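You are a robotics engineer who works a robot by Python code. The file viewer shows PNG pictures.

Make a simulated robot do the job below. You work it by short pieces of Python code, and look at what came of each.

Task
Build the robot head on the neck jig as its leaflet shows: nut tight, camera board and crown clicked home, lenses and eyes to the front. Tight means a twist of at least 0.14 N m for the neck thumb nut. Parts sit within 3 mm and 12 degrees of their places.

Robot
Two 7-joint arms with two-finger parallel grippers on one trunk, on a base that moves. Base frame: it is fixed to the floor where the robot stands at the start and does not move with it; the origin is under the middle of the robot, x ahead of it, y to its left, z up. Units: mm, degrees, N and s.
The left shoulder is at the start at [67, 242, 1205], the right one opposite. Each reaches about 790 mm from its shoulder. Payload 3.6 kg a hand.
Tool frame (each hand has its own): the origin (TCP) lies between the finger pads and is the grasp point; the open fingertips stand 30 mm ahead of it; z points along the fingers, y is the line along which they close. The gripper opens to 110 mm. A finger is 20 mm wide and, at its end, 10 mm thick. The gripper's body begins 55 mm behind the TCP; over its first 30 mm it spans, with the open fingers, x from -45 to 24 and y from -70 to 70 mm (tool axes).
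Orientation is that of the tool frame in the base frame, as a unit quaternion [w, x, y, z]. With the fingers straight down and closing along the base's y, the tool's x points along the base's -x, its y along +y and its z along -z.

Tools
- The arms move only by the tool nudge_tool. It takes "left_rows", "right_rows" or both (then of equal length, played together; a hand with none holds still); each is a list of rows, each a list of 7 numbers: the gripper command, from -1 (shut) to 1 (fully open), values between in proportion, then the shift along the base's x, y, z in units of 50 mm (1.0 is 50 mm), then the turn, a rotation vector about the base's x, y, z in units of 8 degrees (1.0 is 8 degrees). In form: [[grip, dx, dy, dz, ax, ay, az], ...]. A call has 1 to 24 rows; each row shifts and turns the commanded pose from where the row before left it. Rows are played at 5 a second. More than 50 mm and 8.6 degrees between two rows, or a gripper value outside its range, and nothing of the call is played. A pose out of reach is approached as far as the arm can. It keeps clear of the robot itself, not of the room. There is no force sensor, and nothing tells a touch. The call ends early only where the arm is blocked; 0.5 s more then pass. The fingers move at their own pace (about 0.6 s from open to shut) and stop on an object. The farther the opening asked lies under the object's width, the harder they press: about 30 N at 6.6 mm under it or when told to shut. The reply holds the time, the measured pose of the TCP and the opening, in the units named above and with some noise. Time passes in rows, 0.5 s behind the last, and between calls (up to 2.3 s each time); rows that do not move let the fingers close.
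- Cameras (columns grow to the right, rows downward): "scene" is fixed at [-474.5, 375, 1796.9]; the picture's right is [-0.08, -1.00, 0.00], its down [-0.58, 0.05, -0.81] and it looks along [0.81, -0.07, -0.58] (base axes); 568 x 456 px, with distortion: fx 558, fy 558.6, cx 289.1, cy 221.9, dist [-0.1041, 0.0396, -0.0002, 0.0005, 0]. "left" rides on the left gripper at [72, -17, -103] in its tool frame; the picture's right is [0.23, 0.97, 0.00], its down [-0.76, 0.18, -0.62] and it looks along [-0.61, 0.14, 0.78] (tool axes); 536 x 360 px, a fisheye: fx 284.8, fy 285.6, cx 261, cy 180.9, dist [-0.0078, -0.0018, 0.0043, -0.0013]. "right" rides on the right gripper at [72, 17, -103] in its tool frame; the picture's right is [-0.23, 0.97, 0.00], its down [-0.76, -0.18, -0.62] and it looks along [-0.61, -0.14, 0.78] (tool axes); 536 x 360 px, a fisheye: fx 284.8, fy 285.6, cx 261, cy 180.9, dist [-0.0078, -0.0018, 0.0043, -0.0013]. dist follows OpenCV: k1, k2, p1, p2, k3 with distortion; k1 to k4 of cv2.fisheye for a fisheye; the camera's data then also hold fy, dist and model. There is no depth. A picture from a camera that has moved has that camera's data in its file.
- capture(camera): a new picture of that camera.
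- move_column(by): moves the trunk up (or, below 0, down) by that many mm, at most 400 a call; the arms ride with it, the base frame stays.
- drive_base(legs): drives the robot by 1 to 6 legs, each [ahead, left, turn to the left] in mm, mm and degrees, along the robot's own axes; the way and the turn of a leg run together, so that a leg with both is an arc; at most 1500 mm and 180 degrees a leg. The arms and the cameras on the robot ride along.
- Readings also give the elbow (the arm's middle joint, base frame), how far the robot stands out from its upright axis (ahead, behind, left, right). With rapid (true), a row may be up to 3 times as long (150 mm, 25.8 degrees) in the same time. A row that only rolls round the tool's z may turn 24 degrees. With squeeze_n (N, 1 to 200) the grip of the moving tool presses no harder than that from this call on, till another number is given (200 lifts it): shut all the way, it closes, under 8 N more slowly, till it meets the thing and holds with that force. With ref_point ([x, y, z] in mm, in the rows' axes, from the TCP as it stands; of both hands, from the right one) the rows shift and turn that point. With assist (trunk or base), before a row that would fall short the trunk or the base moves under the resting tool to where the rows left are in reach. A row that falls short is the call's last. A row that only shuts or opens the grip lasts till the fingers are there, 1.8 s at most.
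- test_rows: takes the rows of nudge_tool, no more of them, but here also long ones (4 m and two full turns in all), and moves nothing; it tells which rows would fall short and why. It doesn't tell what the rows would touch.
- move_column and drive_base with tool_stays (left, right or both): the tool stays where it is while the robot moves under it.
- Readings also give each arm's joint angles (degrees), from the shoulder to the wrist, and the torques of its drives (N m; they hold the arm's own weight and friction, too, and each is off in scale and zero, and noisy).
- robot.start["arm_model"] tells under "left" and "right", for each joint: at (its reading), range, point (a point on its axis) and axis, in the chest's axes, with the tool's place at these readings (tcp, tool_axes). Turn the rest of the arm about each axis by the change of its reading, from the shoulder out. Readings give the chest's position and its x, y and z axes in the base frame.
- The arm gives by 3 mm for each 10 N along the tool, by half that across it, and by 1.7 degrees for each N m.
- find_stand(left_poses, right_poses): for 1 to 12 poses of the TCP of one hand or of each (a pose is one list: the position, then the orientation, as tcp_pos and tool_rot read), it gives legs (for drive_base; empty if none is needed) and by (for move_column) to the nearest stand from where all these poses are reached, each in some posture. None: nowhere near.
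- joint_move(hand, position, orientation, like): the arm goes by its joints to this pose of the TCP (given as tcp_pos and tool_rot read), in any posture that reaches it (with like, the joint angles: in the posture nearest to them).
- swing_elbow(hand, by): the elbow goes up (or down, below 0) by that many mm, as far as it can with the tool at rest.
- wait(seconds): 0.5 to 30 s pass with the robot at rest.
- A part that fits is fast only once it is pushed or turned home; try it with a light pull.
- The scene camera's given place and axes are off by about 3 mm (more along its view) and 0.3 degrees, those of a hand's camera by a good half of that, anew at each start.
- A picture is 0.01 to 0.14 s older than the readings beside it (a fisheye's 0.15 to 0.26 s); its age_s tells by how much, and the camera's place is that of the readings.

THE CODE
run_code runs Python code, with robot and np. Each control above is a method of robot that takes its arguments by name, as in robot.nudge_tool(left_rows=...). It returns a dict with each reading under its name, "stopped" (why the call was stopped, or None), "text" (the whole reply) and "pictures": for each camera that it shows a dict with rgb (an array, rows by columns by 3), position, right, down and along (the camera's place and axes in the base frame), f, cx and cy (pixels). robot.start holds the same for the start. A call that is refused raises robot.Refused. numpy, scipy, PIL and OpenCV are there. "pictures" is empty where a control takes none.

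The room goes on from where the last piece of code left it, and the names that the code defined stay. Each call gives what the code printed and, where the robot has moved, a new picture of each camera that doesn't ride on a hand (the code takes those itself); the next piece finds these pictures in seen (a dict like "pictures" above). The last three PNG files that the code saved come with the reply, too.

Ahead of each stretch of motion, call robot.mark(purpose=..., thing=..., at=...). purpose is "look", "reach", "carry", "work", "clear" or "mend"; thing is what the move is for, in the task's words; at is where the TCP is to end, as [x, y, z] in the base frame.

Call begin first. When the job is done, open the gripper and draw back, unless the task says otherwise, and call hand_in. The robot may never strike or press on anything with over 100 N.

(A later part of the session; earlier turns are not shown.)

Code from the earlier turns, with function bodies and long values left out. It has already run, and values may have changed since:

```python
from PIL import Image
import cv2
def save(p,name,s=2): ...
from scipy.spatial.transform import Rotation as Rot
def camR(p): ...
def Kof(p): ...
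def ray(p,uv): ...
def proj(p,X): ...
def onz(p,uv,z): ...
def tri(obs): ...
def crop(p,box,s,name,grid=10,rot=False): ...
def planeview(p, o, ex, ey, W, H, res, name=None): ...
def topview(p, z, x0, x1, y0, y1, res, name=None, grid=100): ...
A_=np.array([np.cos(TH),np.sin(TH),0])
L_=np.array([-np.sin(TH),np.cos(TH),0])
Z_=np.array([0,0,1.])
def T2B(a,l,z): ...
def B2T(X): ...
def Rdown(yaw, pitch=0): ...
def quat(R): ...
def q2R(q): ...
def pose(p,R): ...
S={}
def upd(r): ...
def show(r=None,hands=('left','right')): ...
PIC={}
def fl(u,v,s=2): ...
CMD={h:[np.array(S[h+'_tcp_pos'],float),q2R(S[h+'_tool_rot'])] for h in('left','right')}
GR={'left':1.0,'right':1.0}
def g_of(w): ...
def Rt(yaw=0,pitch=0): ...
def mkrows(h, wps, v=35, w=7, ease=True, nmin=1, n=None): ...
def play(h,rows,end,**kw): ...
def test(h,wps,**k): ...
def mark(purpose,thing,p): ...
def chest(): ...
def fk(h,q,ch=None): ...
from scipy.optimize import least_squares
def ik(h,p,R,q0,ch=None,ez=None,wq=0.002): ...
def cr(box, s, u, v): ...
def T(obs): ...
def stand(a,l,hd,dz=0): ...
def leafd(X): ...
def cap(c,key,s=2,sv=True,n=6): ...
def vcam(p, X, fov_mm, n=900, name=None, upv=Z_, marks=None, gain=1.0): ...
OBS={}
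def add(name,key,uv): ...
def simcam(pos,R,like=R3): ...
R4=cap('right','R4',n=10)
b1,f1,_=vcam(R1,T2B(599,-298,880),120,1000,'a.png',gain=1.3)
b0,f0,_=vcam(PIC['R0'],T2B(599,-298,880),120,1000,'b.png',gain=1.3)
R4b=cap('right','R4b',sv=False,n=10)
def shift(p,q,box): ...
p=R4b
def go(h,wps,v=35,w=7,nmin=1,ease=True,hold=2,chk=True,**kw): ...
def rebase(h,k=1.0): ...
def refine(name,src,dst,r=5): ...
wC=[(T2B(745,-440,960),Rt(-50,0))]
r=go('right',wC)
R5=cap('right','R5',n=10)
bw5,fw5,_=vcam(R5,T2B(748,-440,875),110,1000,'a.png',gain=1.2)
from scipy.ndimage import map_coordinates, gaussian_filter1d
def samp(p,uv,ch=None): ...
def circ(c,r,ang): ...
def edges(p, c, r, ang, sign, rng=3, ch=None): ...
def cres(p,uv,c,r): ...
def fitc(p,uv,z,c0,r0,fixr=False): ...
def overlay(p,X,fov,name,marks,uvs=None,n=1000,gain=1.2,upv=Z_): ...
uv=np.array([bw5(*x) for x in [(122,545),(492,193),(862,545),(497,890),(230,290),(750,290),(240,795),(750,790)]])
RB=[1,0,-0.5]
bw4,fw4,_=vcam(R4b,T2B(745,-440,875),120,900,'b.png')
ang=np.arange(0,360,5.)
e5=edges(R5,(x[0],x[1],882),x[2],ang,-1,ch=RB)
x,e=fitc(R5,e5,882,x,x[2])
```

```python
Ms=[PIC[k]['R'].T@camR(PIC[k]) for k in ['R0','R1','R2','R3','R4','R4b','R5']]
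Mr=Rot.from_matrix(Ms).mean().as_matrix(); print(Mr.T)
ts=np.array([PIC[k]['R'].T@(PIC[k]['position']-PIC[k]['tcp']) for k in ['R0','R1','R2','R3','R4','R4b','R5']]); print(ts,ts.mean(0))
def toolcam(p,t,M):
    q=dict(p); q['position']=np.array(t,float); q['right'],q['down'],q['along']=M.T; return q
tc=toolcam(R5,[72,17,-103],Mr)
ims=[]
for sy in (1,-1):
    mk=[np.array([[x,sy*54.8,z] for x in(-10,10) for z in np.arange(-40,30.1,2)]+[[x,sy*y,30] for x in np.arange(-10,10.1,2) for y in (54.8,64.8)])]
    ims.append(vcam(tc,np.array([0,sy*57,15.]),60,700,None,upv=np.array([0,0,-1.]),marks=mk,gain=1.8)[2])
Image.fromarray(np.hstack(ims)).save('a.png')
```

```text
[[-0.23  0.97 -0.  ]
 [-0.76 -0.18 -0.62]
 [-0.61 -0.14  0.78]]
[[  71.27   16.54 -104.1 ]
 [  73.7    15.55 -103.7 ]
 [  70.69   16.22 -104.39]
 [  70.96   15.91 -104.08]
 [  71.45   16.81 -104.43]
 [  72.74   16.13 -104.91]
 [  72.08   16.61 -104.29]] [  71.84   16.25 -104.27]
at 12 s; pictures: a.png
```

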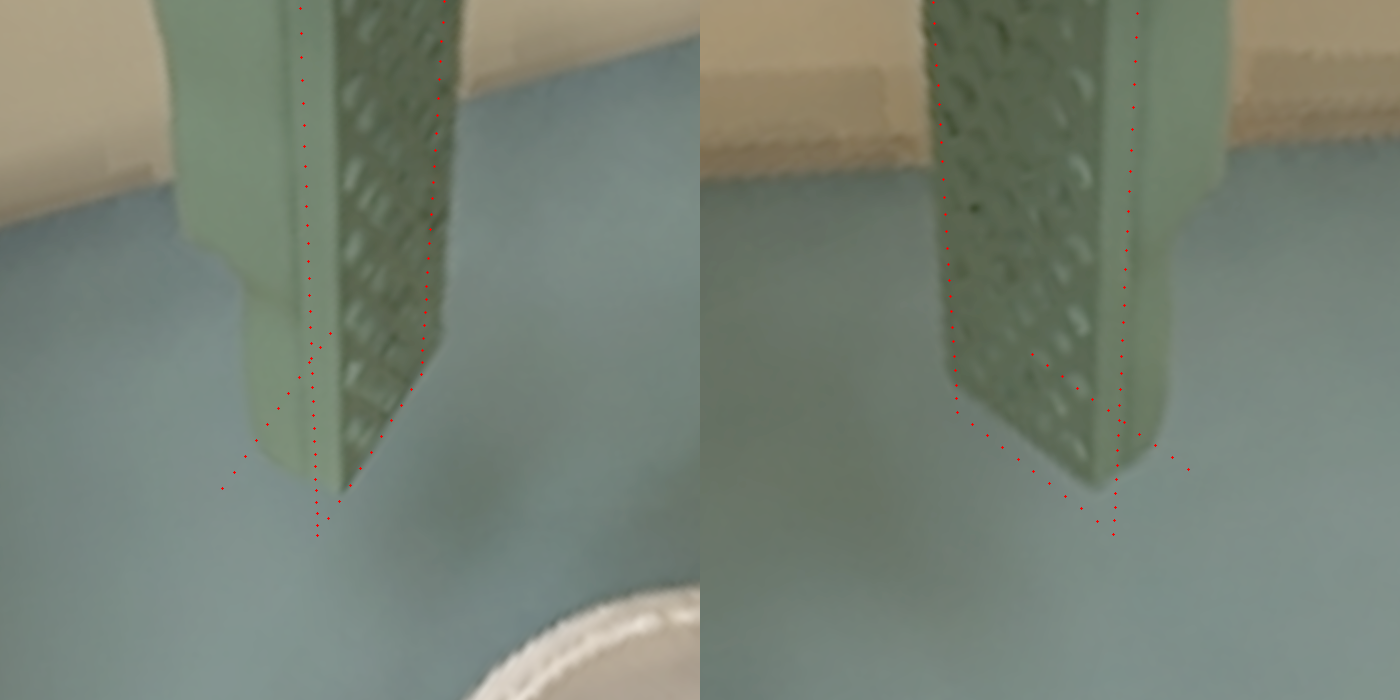

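```python
bkL=vcam(tc,np.array([0,57,15.]),60,700,None,upv=np.array([0,0,-1.]))[0]; bkR=vcam(tc,np.array([0,-57,15.]),60,700,None,upv=np.array([0,0,-1.]))[0]
FP=[((10,54.8,30),bkL(342,494)),((-10,54.8,30),bkL(444,336)),((10,-54.8,30),bkR(1101-700,492)),((-10,-54.8,30),bkR(948-700,374))]
FE=[((10,54.8),bkL(334,5)),((-10,54.8),bkL(463,5)),((10,-54.8),bkR(1110-700,5)),((-10,-54.8),bkR(924-700,5))]
def fres(t,M,dy=0,hx=10,zt=30):
    c=toolcam(R5,t,M); e=[]
    for X,uv in FP: e+=list(proj(c,[np.sign(X[0])*hx,X[1]+np.sign(X[1])*dy,zt])[0]-uv)
    for X,uv in FE:
        U=proj(c,[[np.sign(X[0])*hx,X[1]+np.sign(X[1])*dy,z] for z in np.arange(-60,20,.05)]); i=np.linalg.norm(U-uv,axis=1).argmin(); i=min(max(i,1),len(U)-2); d=U[i+1]-U[i-1]; d/=np.linalg.norm(d); e.append(d[0]*(uv-U[i])[1]-d[1]*(uv-U[i])[0])
    return np.array(e)
s=least_squares(lambda x:fres(x,Mr),[72,17,-103]); print(s.x,s.fun)
s=least_squares(lambda x:fres(x[:3],Mr,x[3]),[72,17,-103,0]); print(s.x,s.fun)
s=least_squares(lambda x:fres(x[:3],Mr,0,x[3]),[72,17,-103,10]); print(s.x,s.fun)
s=least_squares(lambda x:fres(x[:3],Rot.from_rotvec(x[3:],degrees=True).as_matrix()@Mr),[72,17,-103,0,0,0]); print(s.x,s.fun)
# same for the left camera
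Ml=Rot.from_matrix([PIC[k]['R'].T@camR(PIC[k]) for k in ['L0','L1']]).mean().as_matrix()
L2=cap('left','L2',sv=False,n=10)
tl=toolcam(L2,[72,-17,-103],Ml); ims=[]
for sy in (1,-1):
    mk=[np.array([[x,sy*55.1,z] for x in(-10,10) for z in np.arange(-40,30.1,2)]+[[x,sy*y,30] for x in np.arange(-10,10.1,2) for y in (55.1,65.1)])]
    ims.append(vcam(tl,np.array([0,sy*57,15.]),60,700,None,upv=np.array([0,0,-1.]),marks=mk,gain=1.8)[2])
Image.fromarray(np.hstack(ims)).save('a.png'); print(L2['R'].T@(L2['position']-L2['tcp']))
```

```text
[ 74.56  17.77 -99.65] [ 0.02 -1.    0.13 -0.47  0.12  0.43  0.45  0.95 -0.18  0.77  0.83 -0.91]
[  76.97   18.35 -103.9     1.85] [ 0.13 -0.51  0.19 -1.02  0.24  0.87  0.15  0.5   0.11  0.36  0.42 -0.37]
[ 74.46  17.75 -99.53   9.67] [ 0.13 -0.51  0.19 -1.02  0.24  0.87  0.15  0.5   0.11  0.36  0.42 -0.37]
[ 75.45  15.88 -99.45  -0.38  -0.31  -0.67] [ 0.31 -0.29 -0.08  0.02 -0.1  -0.32 -0.01  0.31 -0.4   0.93  0.48 -0.85]
[  72.29  -16.67 -103.  ]
at 12 s; pictures: a.png
```

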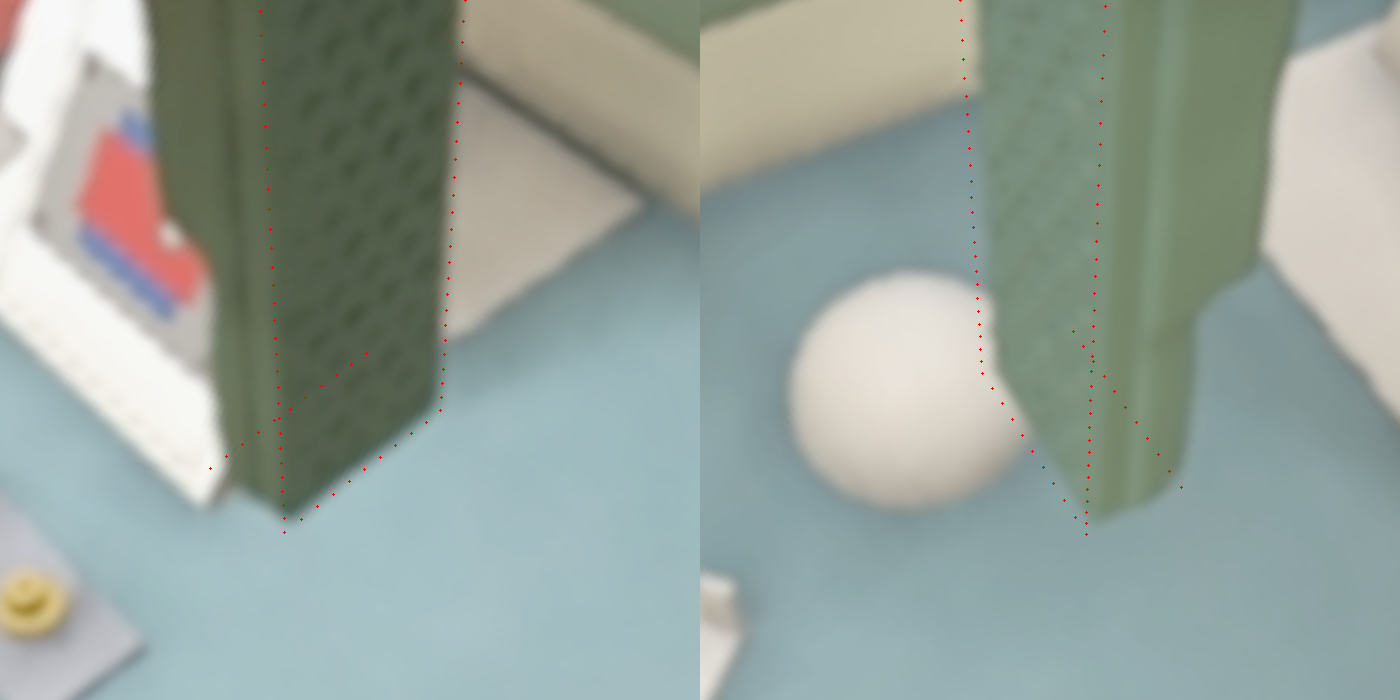

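```python
TG={'right':ts.mean(0),'left':np.array([72.4,-16.6,-102.9])}; MG={'right':Mr,'left':Ml}
MT={'right':[np.array([74.56,17.77,-99.65]),Mr],'left':[np.array([72.4,-16.6,-102.9]),Ml]}
def hand(k): return 'right' if k[0]=='R' else 'left'
def hpose(k):
    # best estimate of the tool pose: mean of the TCP reading and the one implied by the camera reading
    p=PIC[k]; h=hand(k); Rb=camR(p)@MG[h].T; Rm=Rot.from_matrix([p['R'],Rb]).mean().as_matrix()
    return 0.6*p['tcp']+0.4*(p['position']-Rm@TG[h]),Rm
DP={}
def C(k,mt=None,dp=None):
    p=dict(PIC[k])
    if k[0]=='S': return p
    t,M=mt or MT[hand(k)]; x,R=hpose(k); d=DP.get(k) if dp is None else dp
    if d is not None: x=x+d[:3]; R=Rot.from_rotvec(d[3:],degrees=True).as_matrix()@R
    p['position']=x+R@t; p['right'],p['down'],p['along']=(R@M).T; p['tcp']=x; p['R']=R
    return p
uv4=np.array([bw4(*x) for x in [(93,430),(100,380),(104,490),(691,420),(683,370),(678,480),(400,630),(500,617),(300,622),(200,580),(600,570)]])
for mt in [(TG['right'],Mr),(np.array([74.56,17.77,-99.65]),Mr),(np.array([76.97,18.35,-103.9]),Mr),(np.array([75.45,15.88,-99.45]),Rot.from_rotvec([-.38,-.31,-.67],degrees=True).as_matrix()@Mr)]:
    print(mt[0])
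    for z in (878,882,886): print('  ',z,fitc(C('R5',mt),e5,z,(748,-440),39)[0],fitc(C('R4b',mt),uv4,z,(748,-440),39)[0])
```

```text
[  71.84   16.25 -104.27]
   878 [ 747.61 -437.28   39.81] [ 753.17 -435.13   39.89]
   882 [ 746.85 -435.96   38.96] [ 749.3  -433.57   39.13]
   886 [ 746.09 -434.64   38.11] [ 745.43 -432.     38.36]
[ 74.56  17.77 -99.65]
   878 [ 746.11 -432.71   38.83] [ 746.17 -431.48   39.01]
   882 [ 745.35 -431.39   37.97] [ 742.3  -429.92   38.25]
   886 [ 744.59 -430.07   37.12] [ 738.43 -428.36   37.48]
[  76.97   18.35 -103.9 ]
   878 [ 745.8  -431.89   39.73] [ 748.04 -432.27   39.83]
   882 [ 745.04 -430.57   38.88] [ 744.17 -430.71   39.07]
   886 [ 744.28 -429.25   38.03] [ 740.3  -429.15   38.3 ]
[ 75.45  15.88 -99.45]
   878 [ 746.43 -432.83   38.88] [ 747.69 -429.87   39.14]
   882 [ 745.62 -431.52   38.02] [ 743.77 -428.37   38.37]
   886 [ 744.81 -430.21   37.17] [ 739.84 -426.88   37.6 ]
at 12 s; pictures: none, as the robot has not moved
```

```python
MT['right']=[np.array([76.0,18.1,-102.2]),Mr]
c5=C('R5')
for z in (879,880,881): print(z,fitc(c5,e5,z,(748,-440),39)[0],fitc(C('R4b'),uv4,z,(748,-440),39)[0])
pn=B2T(onz(c5,[bw5(496,742),bw5(497,808)],880)); pf=B2T(onz(c5,[bw5(491,305),bw5(490,243)],880)); print(pn,pf)
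d=pf.mean(0)-pn.mean(0); hd=np.degrees(np.arctan2(d[1],d[0])); print('slot heading',hd)
fl_=B2T(onz(c5,[bw5(459,570),bw5(460,638)],853)); d=fl_[0]-fl_[1]; print('flat',np.degrees(np.arctan2(d[1],d[0])))
```

```text
879 [ 745.72 -431.9    39.16] [ 746.33 -431.58   39.31]
880 [ 745.53 -431.57   38.94] [ 745.36 -431.19   39.12]
881 [ 745.34 -431.24   38.73] [ 744.39 -430.8    38.93]
[[ 733.27 -410.46  880.  ]
 [ 729.93 -404.65  880.  ]] [[ 757.74 -453.29  880.  ]
 [ 761.62 -460.03  880.  ]]
slot heading -60.2369027335338
flat -59.694365094588534
at 12 s; pictures: none, as the robot has not moved
```

```python
rebase('right',0.6)
G1=T2B(745.5,-431.4,890)
mark('reach','chin shell',G1)
r=go('right',[(T2B(745.5,-431.4,930),Rt(-60.2),g_of(98)),(G1,Rt(-60.2),g_of(94))],v=22,hold=2)
R6=cap('right','R6',n=6)
c6=C('R6'); ang=np.r_[np.arange(70,175,5.),np.arange(-110,-10,5.)]
e6=edges(c6,(745.5,-431.4,880),39,ang,-1,ch=RB,rng=5)
for z in (879,880,881): print(z,fitc(c6,e6,z,(748,-440),39),fitc(c5,e5,z,(748,-440),39)[0])
overlay(c6,T2B(745.5,-431.4,875),120,'a.png',[circ((745.5,-431.4,880),39,np.arange(0,360,2.))],e6);
```

```text
right T [ 745.  -432.   892.2] rot [  0.1   0.2 -60.4] w 93.8 elbowT [ 481. -482. 1191.] q [96.1, 61.3, -111.7, 77.1, -107.9, 80.0, -125.5] tau [14.06, 0.95, 7.07, -0.32, -0.03, -0.08, -0.02]
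t 13.0 base [175.8, 141.5, 37.5] chestT [ 275.   15. 1207.]
 err T [-0.46 -0.64  2.2 ] 7 rows
879 (array([ 745.65, -431.65,   40.09]), np.float64(0.2926471911486317)) [ 745.72 -431.9    39.16]
880 (array([ 745.46, -431.  ,   39.74]), np.float64(0.2900386544315765)) [ 745.53 -431.57   38.94]
881 (array([ 745.28, -430.36,   39.39]), np.float64(0.2874302178139132)) [ 745.34 -431.24   38.73]
at 13 s; pictures: scene, R6.png, a.png
```

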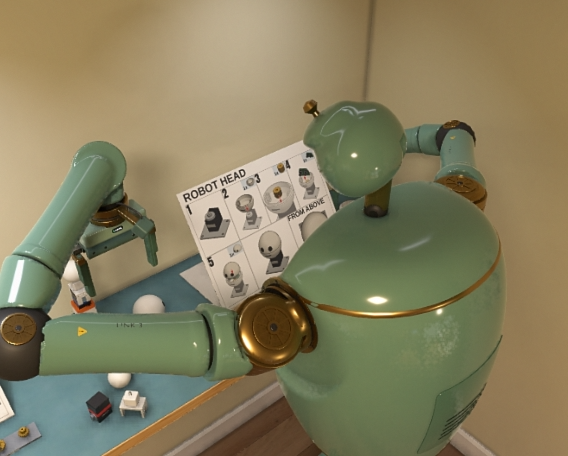

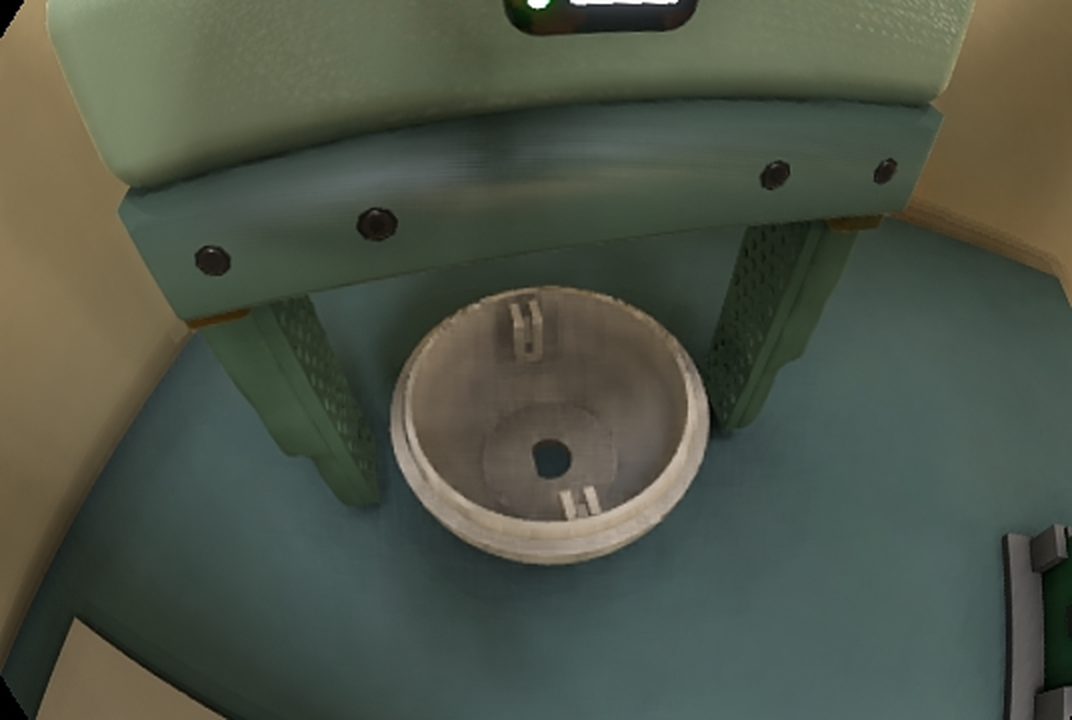

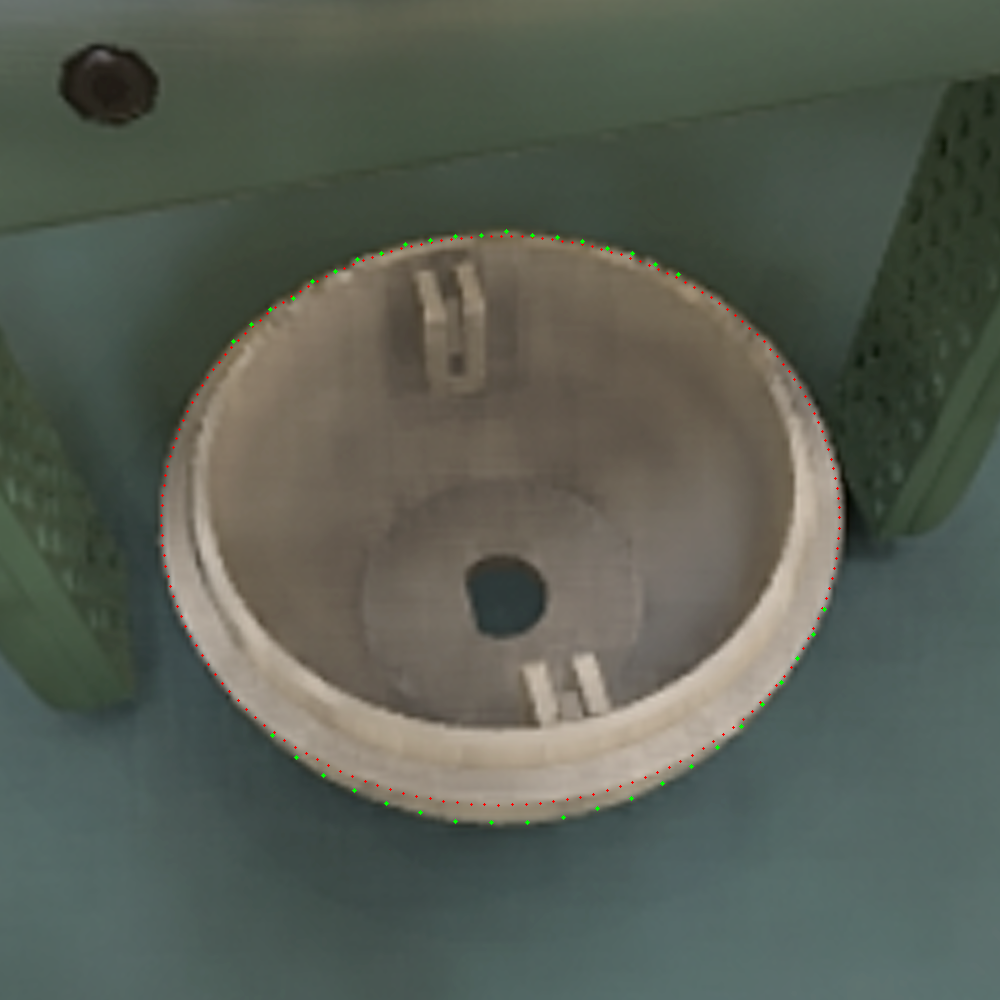

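```python
def grip(h,g,n=1,**kw):
    r=upd(robot.nudge_tool(**{h+'_rows':[[g,0,0,0,0,0,0]]*n},**kw)); GR[h]=g; show(r,(h,)); return r
r=grip('right',-1,squeeze_n=20)
R7=cap('right','R7',n=6,sv=False); c7=C('R7')
bw7,fw7=overlay(c7,T2B(745.5,-431.4,875),120,'a.png',[circ((745.5,-431.4,880),39,np.arange(0,360,2.))]);
```

```text
right T [ 744.4 -430.5  892.7] rot [ -0.2  -0.2 -60.4] w 76.0 elbowT [ 479. -484. 1192.] q [96.2, 61.5, -111.8, 77.9, -108.6, 79.7, -124.7] tau [14.24, 1.0, 7.01, -0.18, 0.0, -0.04, -0.02]
t 14.3 base [175.8, 141.5, 37.5] chestT [ 275.   15. 1207.]
at 14 s; pictures: scene, a.png
```

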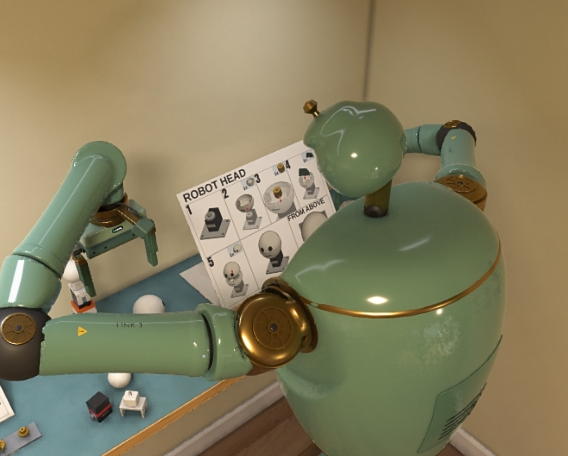

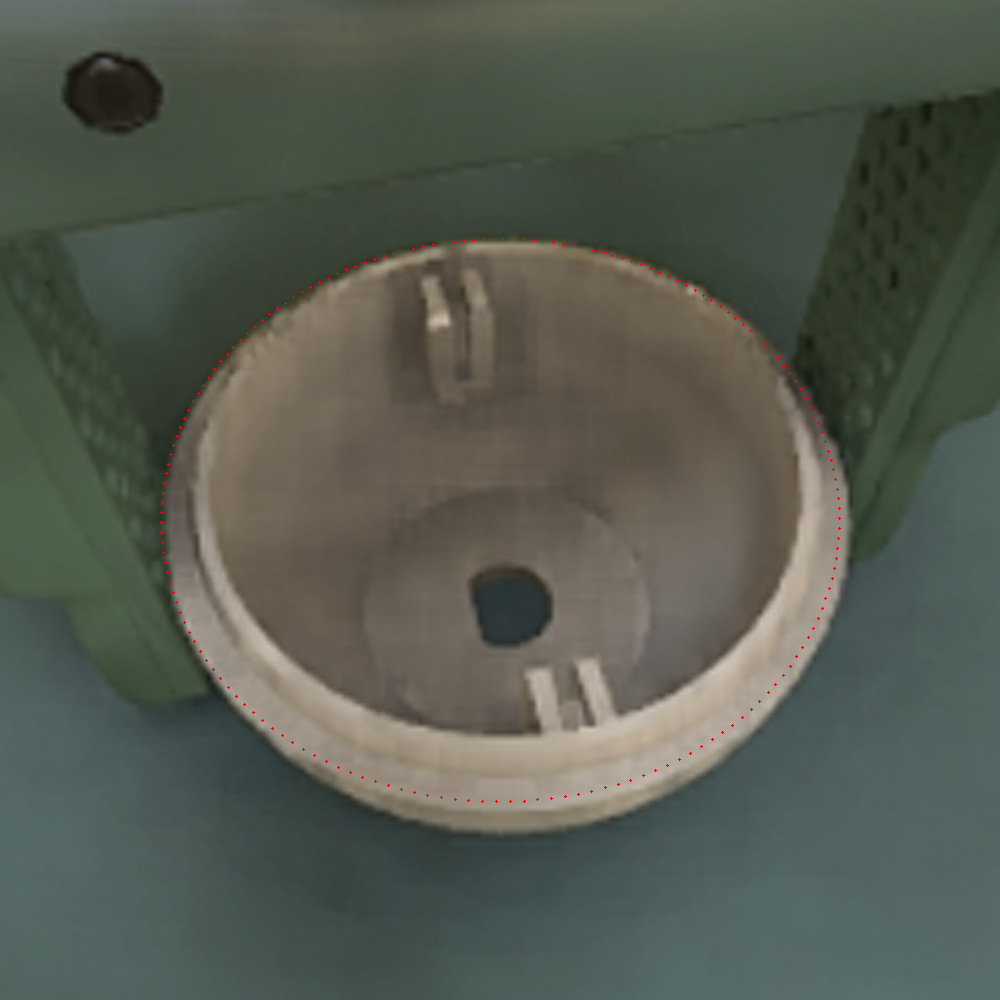

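```python
for n,u in [('sBL',(286,796)),('sFL',(682,835)),('sFR',(722,454)),('cBL',(237,836)),('cFL',(736,884)),('cFR',(772,428)),('horn',(516,407)),('vBL',(219,490)),('vBR',(250,335))]: add(n,'R1',b1(*u))
for n,u in [('sBR',(688,464)),('sFR',(811,733)),('cBR',(722,425)),('cFR',(868,762)),('horn',(526,415))]: add(n,'R0',b0(*u))
for n in OBS: OBS[n].pop('R4',None)
SIG={'R0':(0.6,.1),'R1':(1.5,.2),'R2':(3,.4),'R3':(4,.6)}
def BA(names,fitmount=True,verbose=True,extra=None):
    keys=sorted({k for n in names for k in OBS[n]}); X0=[tri([(C(k),uv) for k,uv in OBS[n].items()])[0] for n in names]
    def unpack(x):
        mt=(x[:3],Rot.from_rotvec(x[3:6],degrees=True).as_matrix()@Mr); dps=x[6:6+6*len(keys)].reshape(-1,6); X=x[6+6*len(keys):].reshape(-1,3); return mt,dps,X
    def f(x):
        mt,dps,X=unpack(x); e=[(x[:3]-TG['right'])/3,x[3:6]/.3,fres(*mt)/1.0]
        for i,k in enumerate(keys):
            sp,sr=SIG.get(k,(.5,.1)); e+=[dps[i,:3]/sp,dps[i,3:]/sr]
            c=C(k,mt if k[0]=='R' else None,dps[i]); idx=[j for j,n in enumerate(names) if k in OBS[n]]
            e.append(((proj(c,X[idx])-np.array([OBS[names[j]][k] for j in idx]))/.35).ravel())
        if extra: e.append(extra(dict(zip(names,B2T(X)))))
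        return np.concatenate(e)
    x0=np.r_[MT['right'][0],0,0,0,np.zeros(6*len(keys)),np.ravel(X0)]
    s=least_squares(f,x0,loss='soft_l1',f_scale=2); mt,dps,X=unpack(s.x)
    cov=np.linalg.pinv(s.jac.T@s.jac); sd=np.sqrt(np.diag(cov))
    if verbose:
        print('mount',s.x[:6],'sd',sd[:6],'rms',np.sqrt(np.mean(s.fun**2)))
        for k,d in zip(keys,dps): print(k,B2T(d[:3]),d[3:])
        for j,n in enumerate(names): print(n,B2T(X[j]),sd[6+6*len(keys)+3*j:][:3])
    return mt,dict(zip(keys,dps)),dict(zip(names,B2T(X)))
def jigcon(X):
    zs=[X[n][2] for n in('sBL','sBR','sFR','sFL')]; zc=[X[n][2] for n in('cBL','cBR','cFR','cFL')]
    return np.r_[(zs-np.mean(zs))/.1,(zc-np.mean(zc))/.2,(X['horn']-X['stud'])[:2]/.3]
mt,dps,XJ=BA(list(OBS),extra=jigcon)
print(np.mean([XJ[n] for n in('sBL','sBR','sFR','sFL')],0))
d=XJ['sBL']-XJ['sBR']+XJ['sFL']-XJ['sFR']; print(np.degrees(np.arctan2(d[1],d[0]))-90)
d=XJ['sBL']-XJ['sFL']+XJ['sBR']-XJ['sFR']; print(np.degrees(np.arctan2(d[1],d[0])))
```

```text
mount [  74.71   17.02 -100.01   -0.2     0.01   -0.22] sd [0.42 0.42 0.67 0.15 0.17 0.14] rms 0.4546907124070311
R0 [0.08 0.1  0.09] [ 0.02 -0.03  0.  ]
R1 [-0.65 -0.06 -0.17] [-0.06  0.07 -0.01]
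R2 [-2.12 -0.27  0.22] [ 0.11  0.01 -0.03]
R3 [-1.67 -2.18 -1.28] [ 0.1   0.28 -0.02]
R4b [ 0.1  -0.03 -0.03] [ 0.01 -0.   -0.01]
sBL [ 619.15 -264.16  853.55] [0.81 0.82 1.49]
sBR [ 619.15 -323.88  853.54] [0.85 0.71 1.49]
sFR [ 571.62 -324.08  853.56] [0.79 0.68 1.49]
sFL [ 571.66 -264.36  853.55] [0.8  0.76 1.49]
cBL [ 624.76 -258.47  852.58] [0.82 0.85 1.49]
cBR [ 624.87 -329.63  852.56] [0.87 0.72 1.51]
cFR [ 565.96 -329.65  852.61] [0.79 0.68 1.5 ]
cFL [ 565.48 -258.77  852.55] [0.82 0.77 1.5 ]
vBL [ 628.25 -281.06  888.45] [0.76 0.78 1.41]
vBR [ 628.84 -307.5   887.69] [0.79 0.73 1.46]
horn [ 595.35 -294.36  893.46] [0.7  0.68 1.35]
stud [ 595.35 -294.26  906.9 ] [0.69 0.68 1.33]
lfBR [ 673.31 -333.3   853.61] [1.13 0.87 1.94]
[ 595.4  -294.12  853.55]
-0.01785169172866574
0.24203956829628065
at 14 s; pictures: none, as the robot has not moved
```

```python
MT['right']=[np.array([75.0,17.3,-100.6]),Rot.from_rotvec([-.15,0,-.15],degrees=True).as_matrix()@Mr]
c7=C('R7'); c5=C('R5')
for z in (878,879,880): print(z,fitc(c5,e5,z,(748,-440),39)[0],fitc(C('R4b'),uv4,z,(748,-440),39)[0])
rim7=np.array([bw7(*x) for x in [(166,520),(849,520),(178,590),(200,640),(835,590),(808,645),(500,811),(400,798),(620,792),(300,752),(720,748),(185,440),(828,440)]])
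for z in (878,879,880): x,e=fitc(c7,rim7,z,(748,-440),39); print(z,x,e,c7['R'].T@(T2B(x[0],x[1],z)-c7['tcp']))
hole7=np.array([bw7(*x) for x in [(508,565),(535,573),(553,603),(541,633),(510,647),(487,641),(484,570)]])
for z in (849,851,853): x,e=fitc(c7,hole7,z,(748,-440),6); print('hole',z,x,e,c7['R'].T@(T2B(x[0],x[1],z)-c7['tcp']))
JIG=np.array([595.6,-293.9])
rebase('right',0.6)
P1=T2B(JIG[0],JIG[1],960)
mark('carry','chin shell',T2B(JIG[0],JIG[1],936))
r=go('right',[(T2B(742,-432,925),Rt(-60.2)),(T2B(715,-428,955),Rt(-64)),(T2B(660,-395,972),Rt(-74)),(T2B(612,-325,972),Rt(-86)),(P1,Rt(-90))],v=28)
if r: R8=cap('right','R8',n=8); c8=C('R8'); bw8,fw8=overlay(c8,T2B(*JIG,935),120,'a.png',[T2B(*JIG,906),circ((*JIG,892),6,np.arange(0,360,20.))]);
```

```text
878 [ 746.18 -432.56   39.02] [ 746.76 -431.16   39.17]
879 [ 745.99 -432.24   38.81] [ 745.79 -430.78   38.98]
880 [ 745.79 -431.91   38.59] [ 744.83 -430.39   38.79]
878 [ 744.84 -431.86   38.89] 0.1552044791231637 [-1.24 -0.54 14.21]
879 [ 744.65 -431.2    38.55] 0.15387186932674268 [-0.57 -0.39 13.21]
880 [ 744.45 -430.54   38.22] 0.15253955039371903 [ 0.09 -0.23 12.2 ]
hole 849 [ 744.63 -431.87    6.3 ] 0.033254485426684965 [-1.02 -0.72 43.21]
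hole 851 [ 744.33 -430.82    6.21] 0.03284167350698741 [ 0.04 -0.47 41.2 ]
hole 853 [-91790.55 -29569.97  97014.01] 3.421095771031105 [ 20271.35 -94873.34    -36.02]
right T [ 597.3 -293.9  960.1] rot [  0.3   0.  -90. ] w 14.0 elbowT [ 414. -516. 1212.] q [104.4, 74.4, -109.8, 129.6, -125.3, 94.0, -60.8] tau [9.29, -0.03, 7.07, 0.86, 0.04, 0.08, -0.09]
t 17.4 base [175.8, 141.5, 37.5] chestT [ 273.   15. 1208.]
 err T [ 1.71 -0.04  0.1 ] 13 rows
at 18 s; pictures: scene, R8.png, a.png
```

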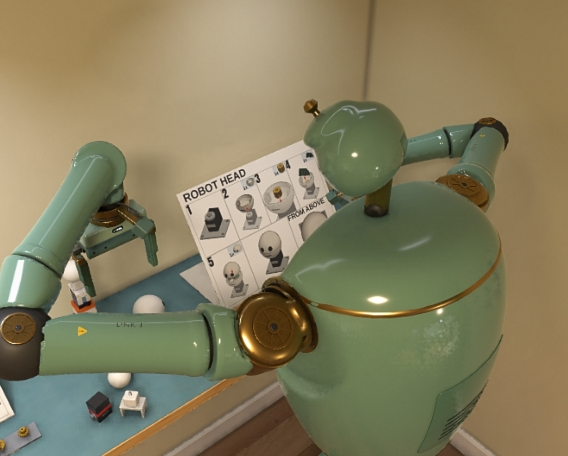

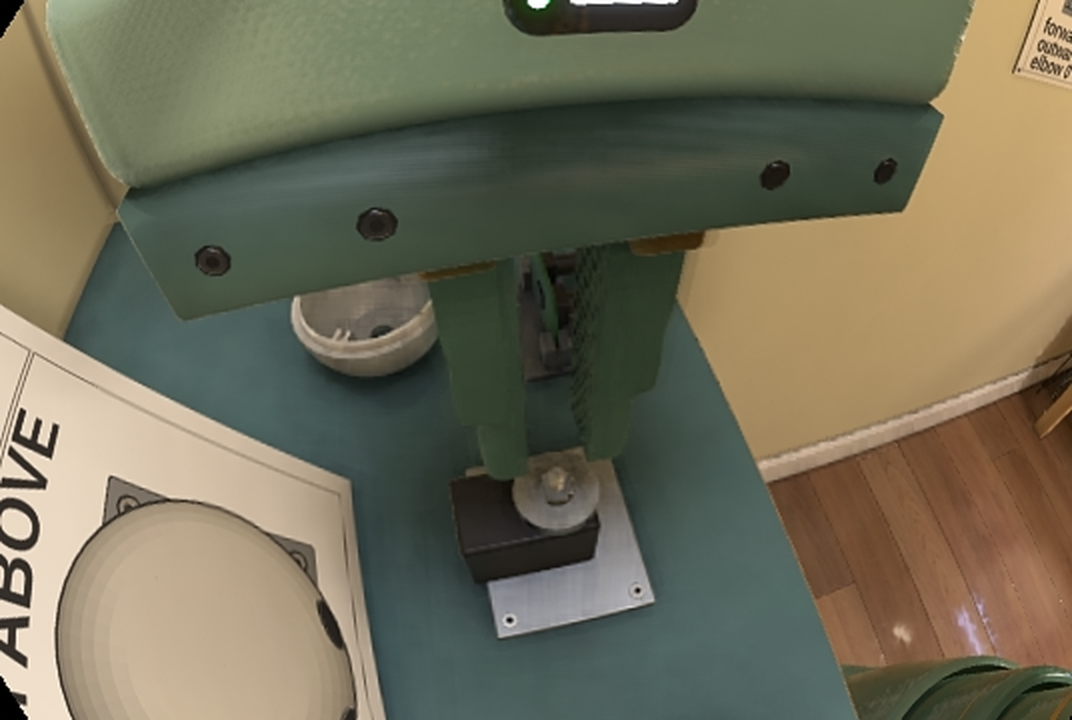

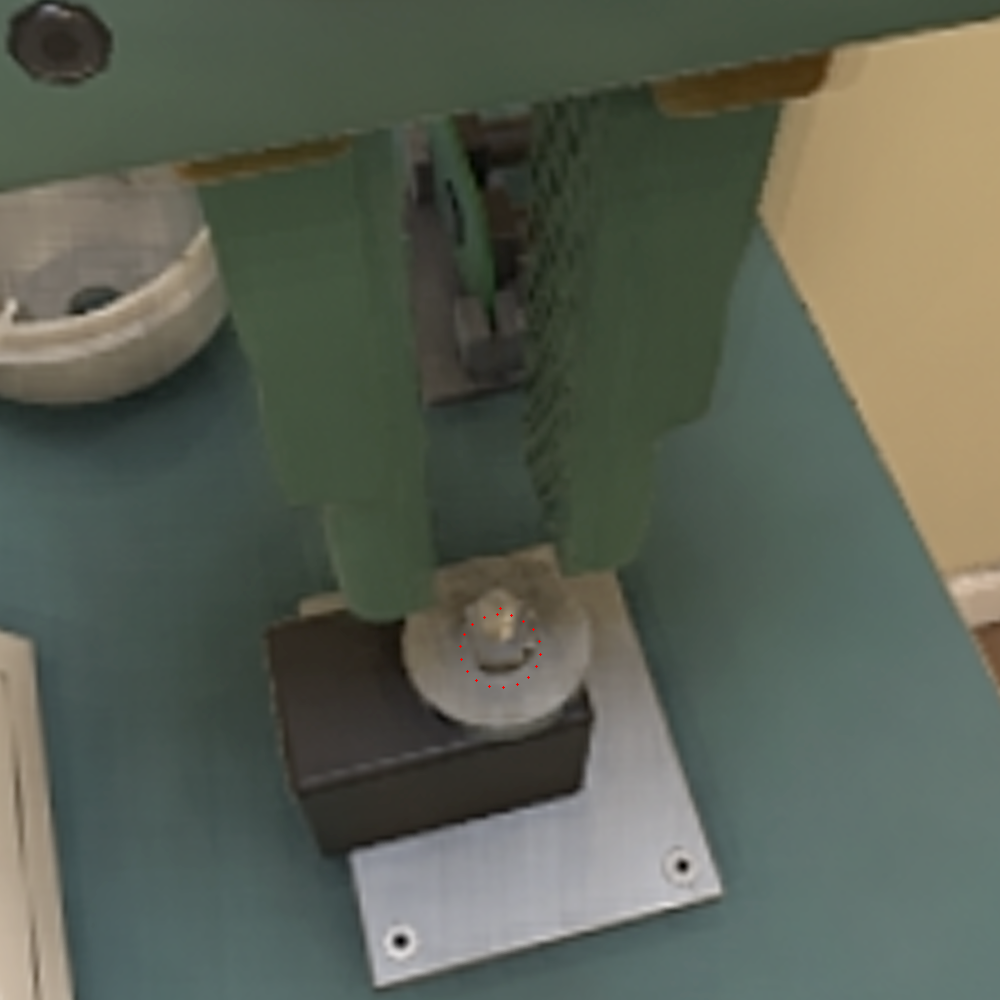

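```python
print(r['text'])
print(B2T(onz(c8,[fl(292,315),fl(365,352),fl(381,333)],879)),B2T(onz(c8,[fl(381,333)],851)))
Xb=B2T(onz(c8,[fl(381,335)],851))[0]
bw8,fw8=overlay(c8,T2B(Xb[0],Xb[1],870),130,'a.png',[circ((Xb[0],Xb[1],879),39,np.arange(0,360,4.))]);
b8,f8=overlay(c8,T2B(*JIG,880),120,'b.png',[T2B(*XJ[n]) for n in XJ]);
```

```text
t: 17.4
left_tcp_pos: [275.9, 606.5, 1184.0]
left_tool_rot: [-0.001, -0.323, 0.946, 0.0]
left_grip_width: 110.2
left_joint angles: [136.1, 67.4, -100.7, 121.0, 163.4, -130.8, 103.0]
left_joint torques: [9.2, -3.16, 5.15, -3.59, 0.0, -0.01, -0.22]
left_elbow: [6.5, 665.3, 1294.2]
right_tcp_pos: [656.4, 111.0, 960.1]
right_tool_rot: [-0.001, 0.455, 0.89, 0.002]
right_grip_width: 14.0
right_joint angles: [104.4, 74.4, -109.8, 129.6, -125.3, 94.0, -60.8]
right_joint torques: [9.29, -0.03, 7.07, 0.86, 0.04, 0.08, -0.09]
right_elbow: [637.8, -176.3, 1211.9]
right joints allow a turn about the tool's z of: [240.0, -110.0]
trunk travel left (down, up): [-320.0, 443.0]
robot x, y, heading: [175.8, 141.5, 37.5]
stands out: [418.0, 327.0, 587.0, 604.0]
chest position: [212.7, 172.1, 1208.1]
chest axes: [[0.7857, 0.605, -0.129], [-0.6101, 0.7923, 0.0], [0.1022, 0.0787, 0.9916]]
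[[ 695.21 -411.5   879.  ]
 [ 659.03 -380.09  879.  ]
 [ 651.56 -389.23  879.  ]] [[ 657.2  -415.39  851.  ]]
at 18 s; pictures: a.png, b.png
```

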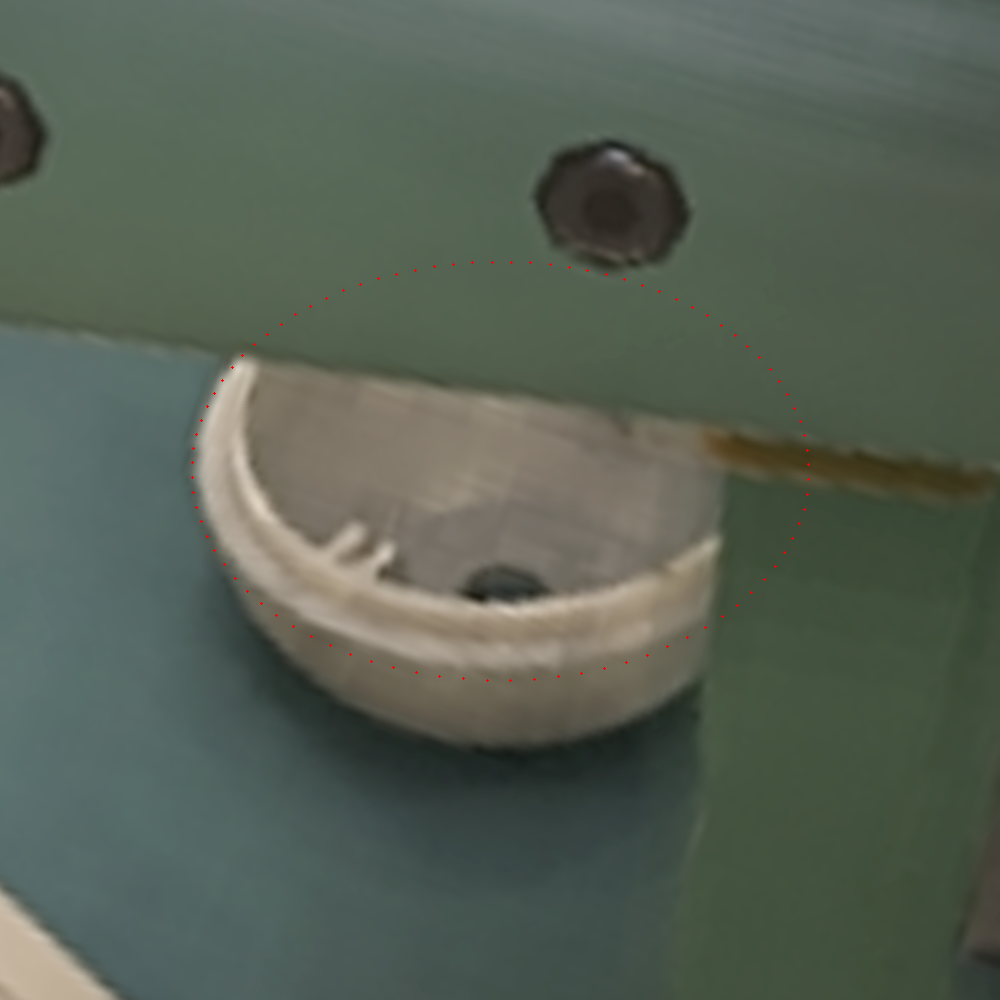

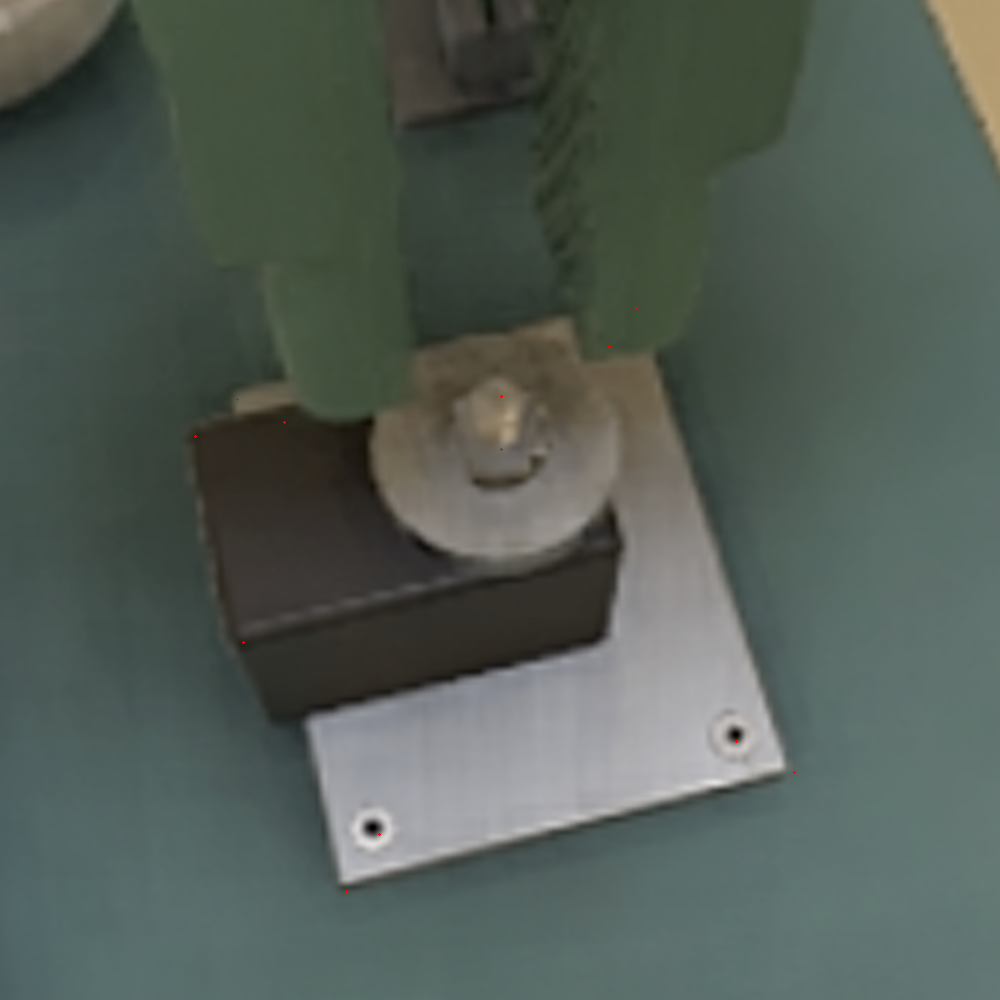

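```python
tc8=toolcam(PIC['R8'],*MT['right'])
mk=[np.array([[x,sy*7,z] for x in(-10,10) for z in np.arange(-40,30.1,2) for sy in(1,-1)])]
vcam(tc8,np.array([0,0,10.]),70,800,'a.png',upv=np.array([0,0,-1.]),marks=mk,gain=1.8)
r=upd(robot.wait(seconds=0.5)); show(r,('right',))
R8b=cap('right','R8b',n=8)
```

```text
right T [ 595.8 -295.4  960.4] rot [  0.2   0.1 -90. ] w 0.0 elbowT [ 417. -512. 1211.] q [104.4, 74.5, -109.7, 129.7, -125.2, 94.1, -60.9] tau [8.88, -0.75, 6.74, 0.79, 0.01, -0.05, -0.06]
t 18.1 base [175.8, 141.5, 37.5] chestT [ 273.   15. 1208.]
at 18 s; pictures: scene, a.png, R8b.png
```

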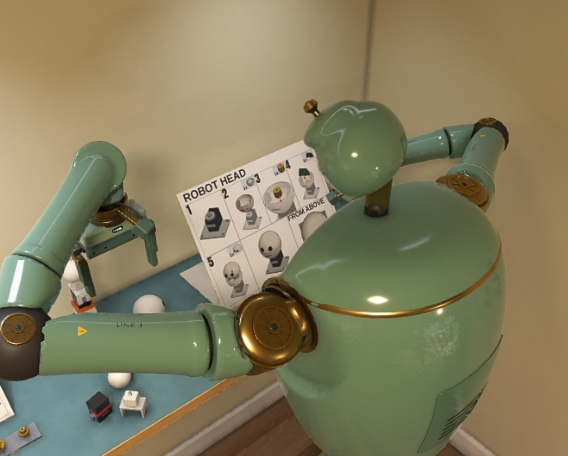

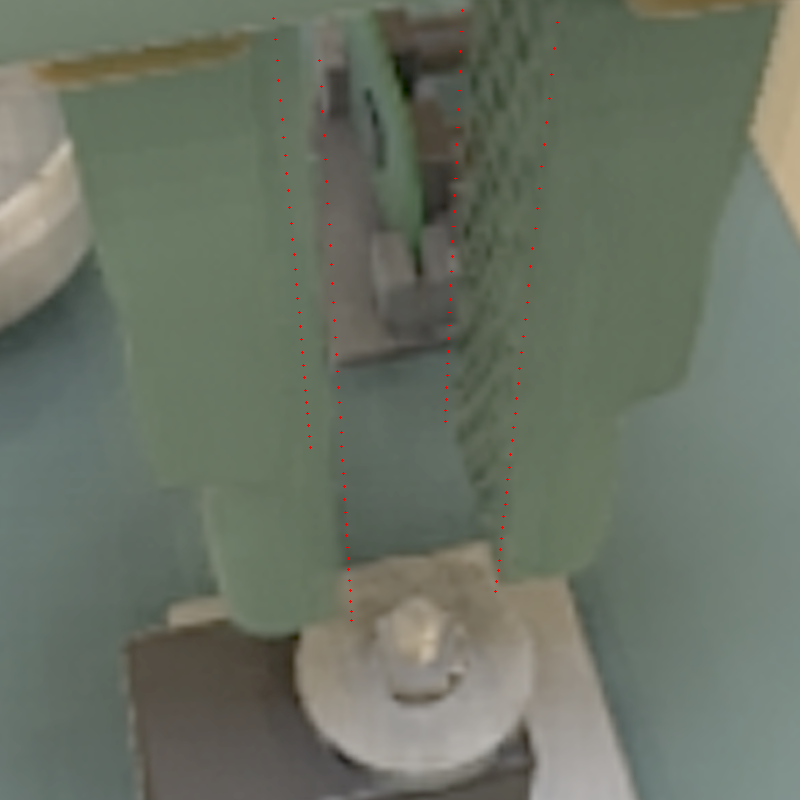

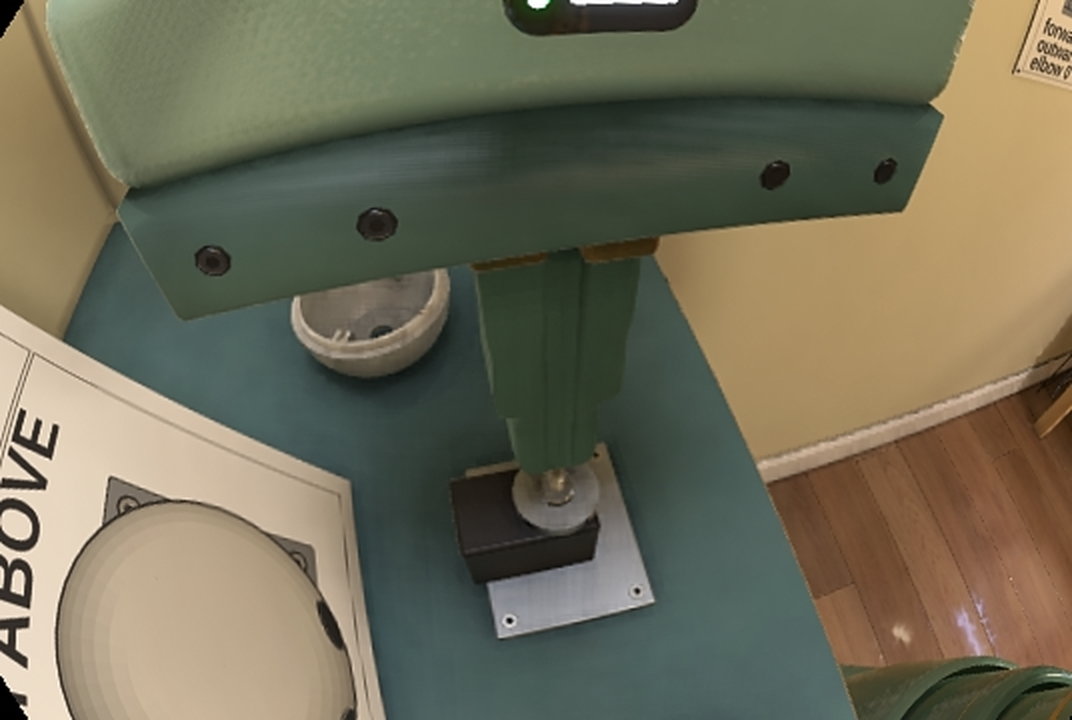

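```python
c8=C('R8b')
bw8,fw8=overlay(C('R8'),T2B(Xb[0],Xb[1],870),130,'a.png',None)
rim=np.array([bw8(*x) for x in [(199,460),(208,410),(215,540),(270,595),(350,638),(500,670),(600,660),(680,635)]])
x,e=fitc(C('R8'),rim,879,Xb,39,fixr=True); print(x,e)
sl=B2T(onz(C('R8'),[bw8(370,542)],879))[0]; hd=np.degrees(np.arctan2(sl[1]-x[1],sl[0]-x[0])); print(hd)
BW=x[:2]
mark('mend','chin shell',T2B(*BW,885))
r=go('right',[(T2B(620,-345,965),Rt(-96),g_of(70)),(T2B(*BW,948),Rt(hd-180),g_of(96))],v=32,squeeze_n=200)
R9=cap('right','R9',n=8); c9=C('R9'); bw9,fw9=overlay(c9,T2B(*BW,875),110,'a.png',[circ((*BW,879),39,np.arange(0,360,2.))]);
```

```text
[ 656.86 -415.67   39.  ] 0.051021333551119596
60.16539906408707
right T [ 657.5 -416.4  948.2] rot [   0.3   -0.1 -120. ] w 95.7 elbowT [ 396. -524. 1209.] q [102.4, 78.9, -108.8, 105.3, -119.6, 90.8, -58.6] tau [10.17, -0.28, 7.78, 0.62, -0.07, 0.03, -0.02]
t 20.1 base [175.8, 141.5, 37.5] chestT [ 272.   14. 1212.]
 err T [ 0.61 -0.68  0.2 ] 9 rows
at 20 s; pictures: scene, R9.png, a.png
```

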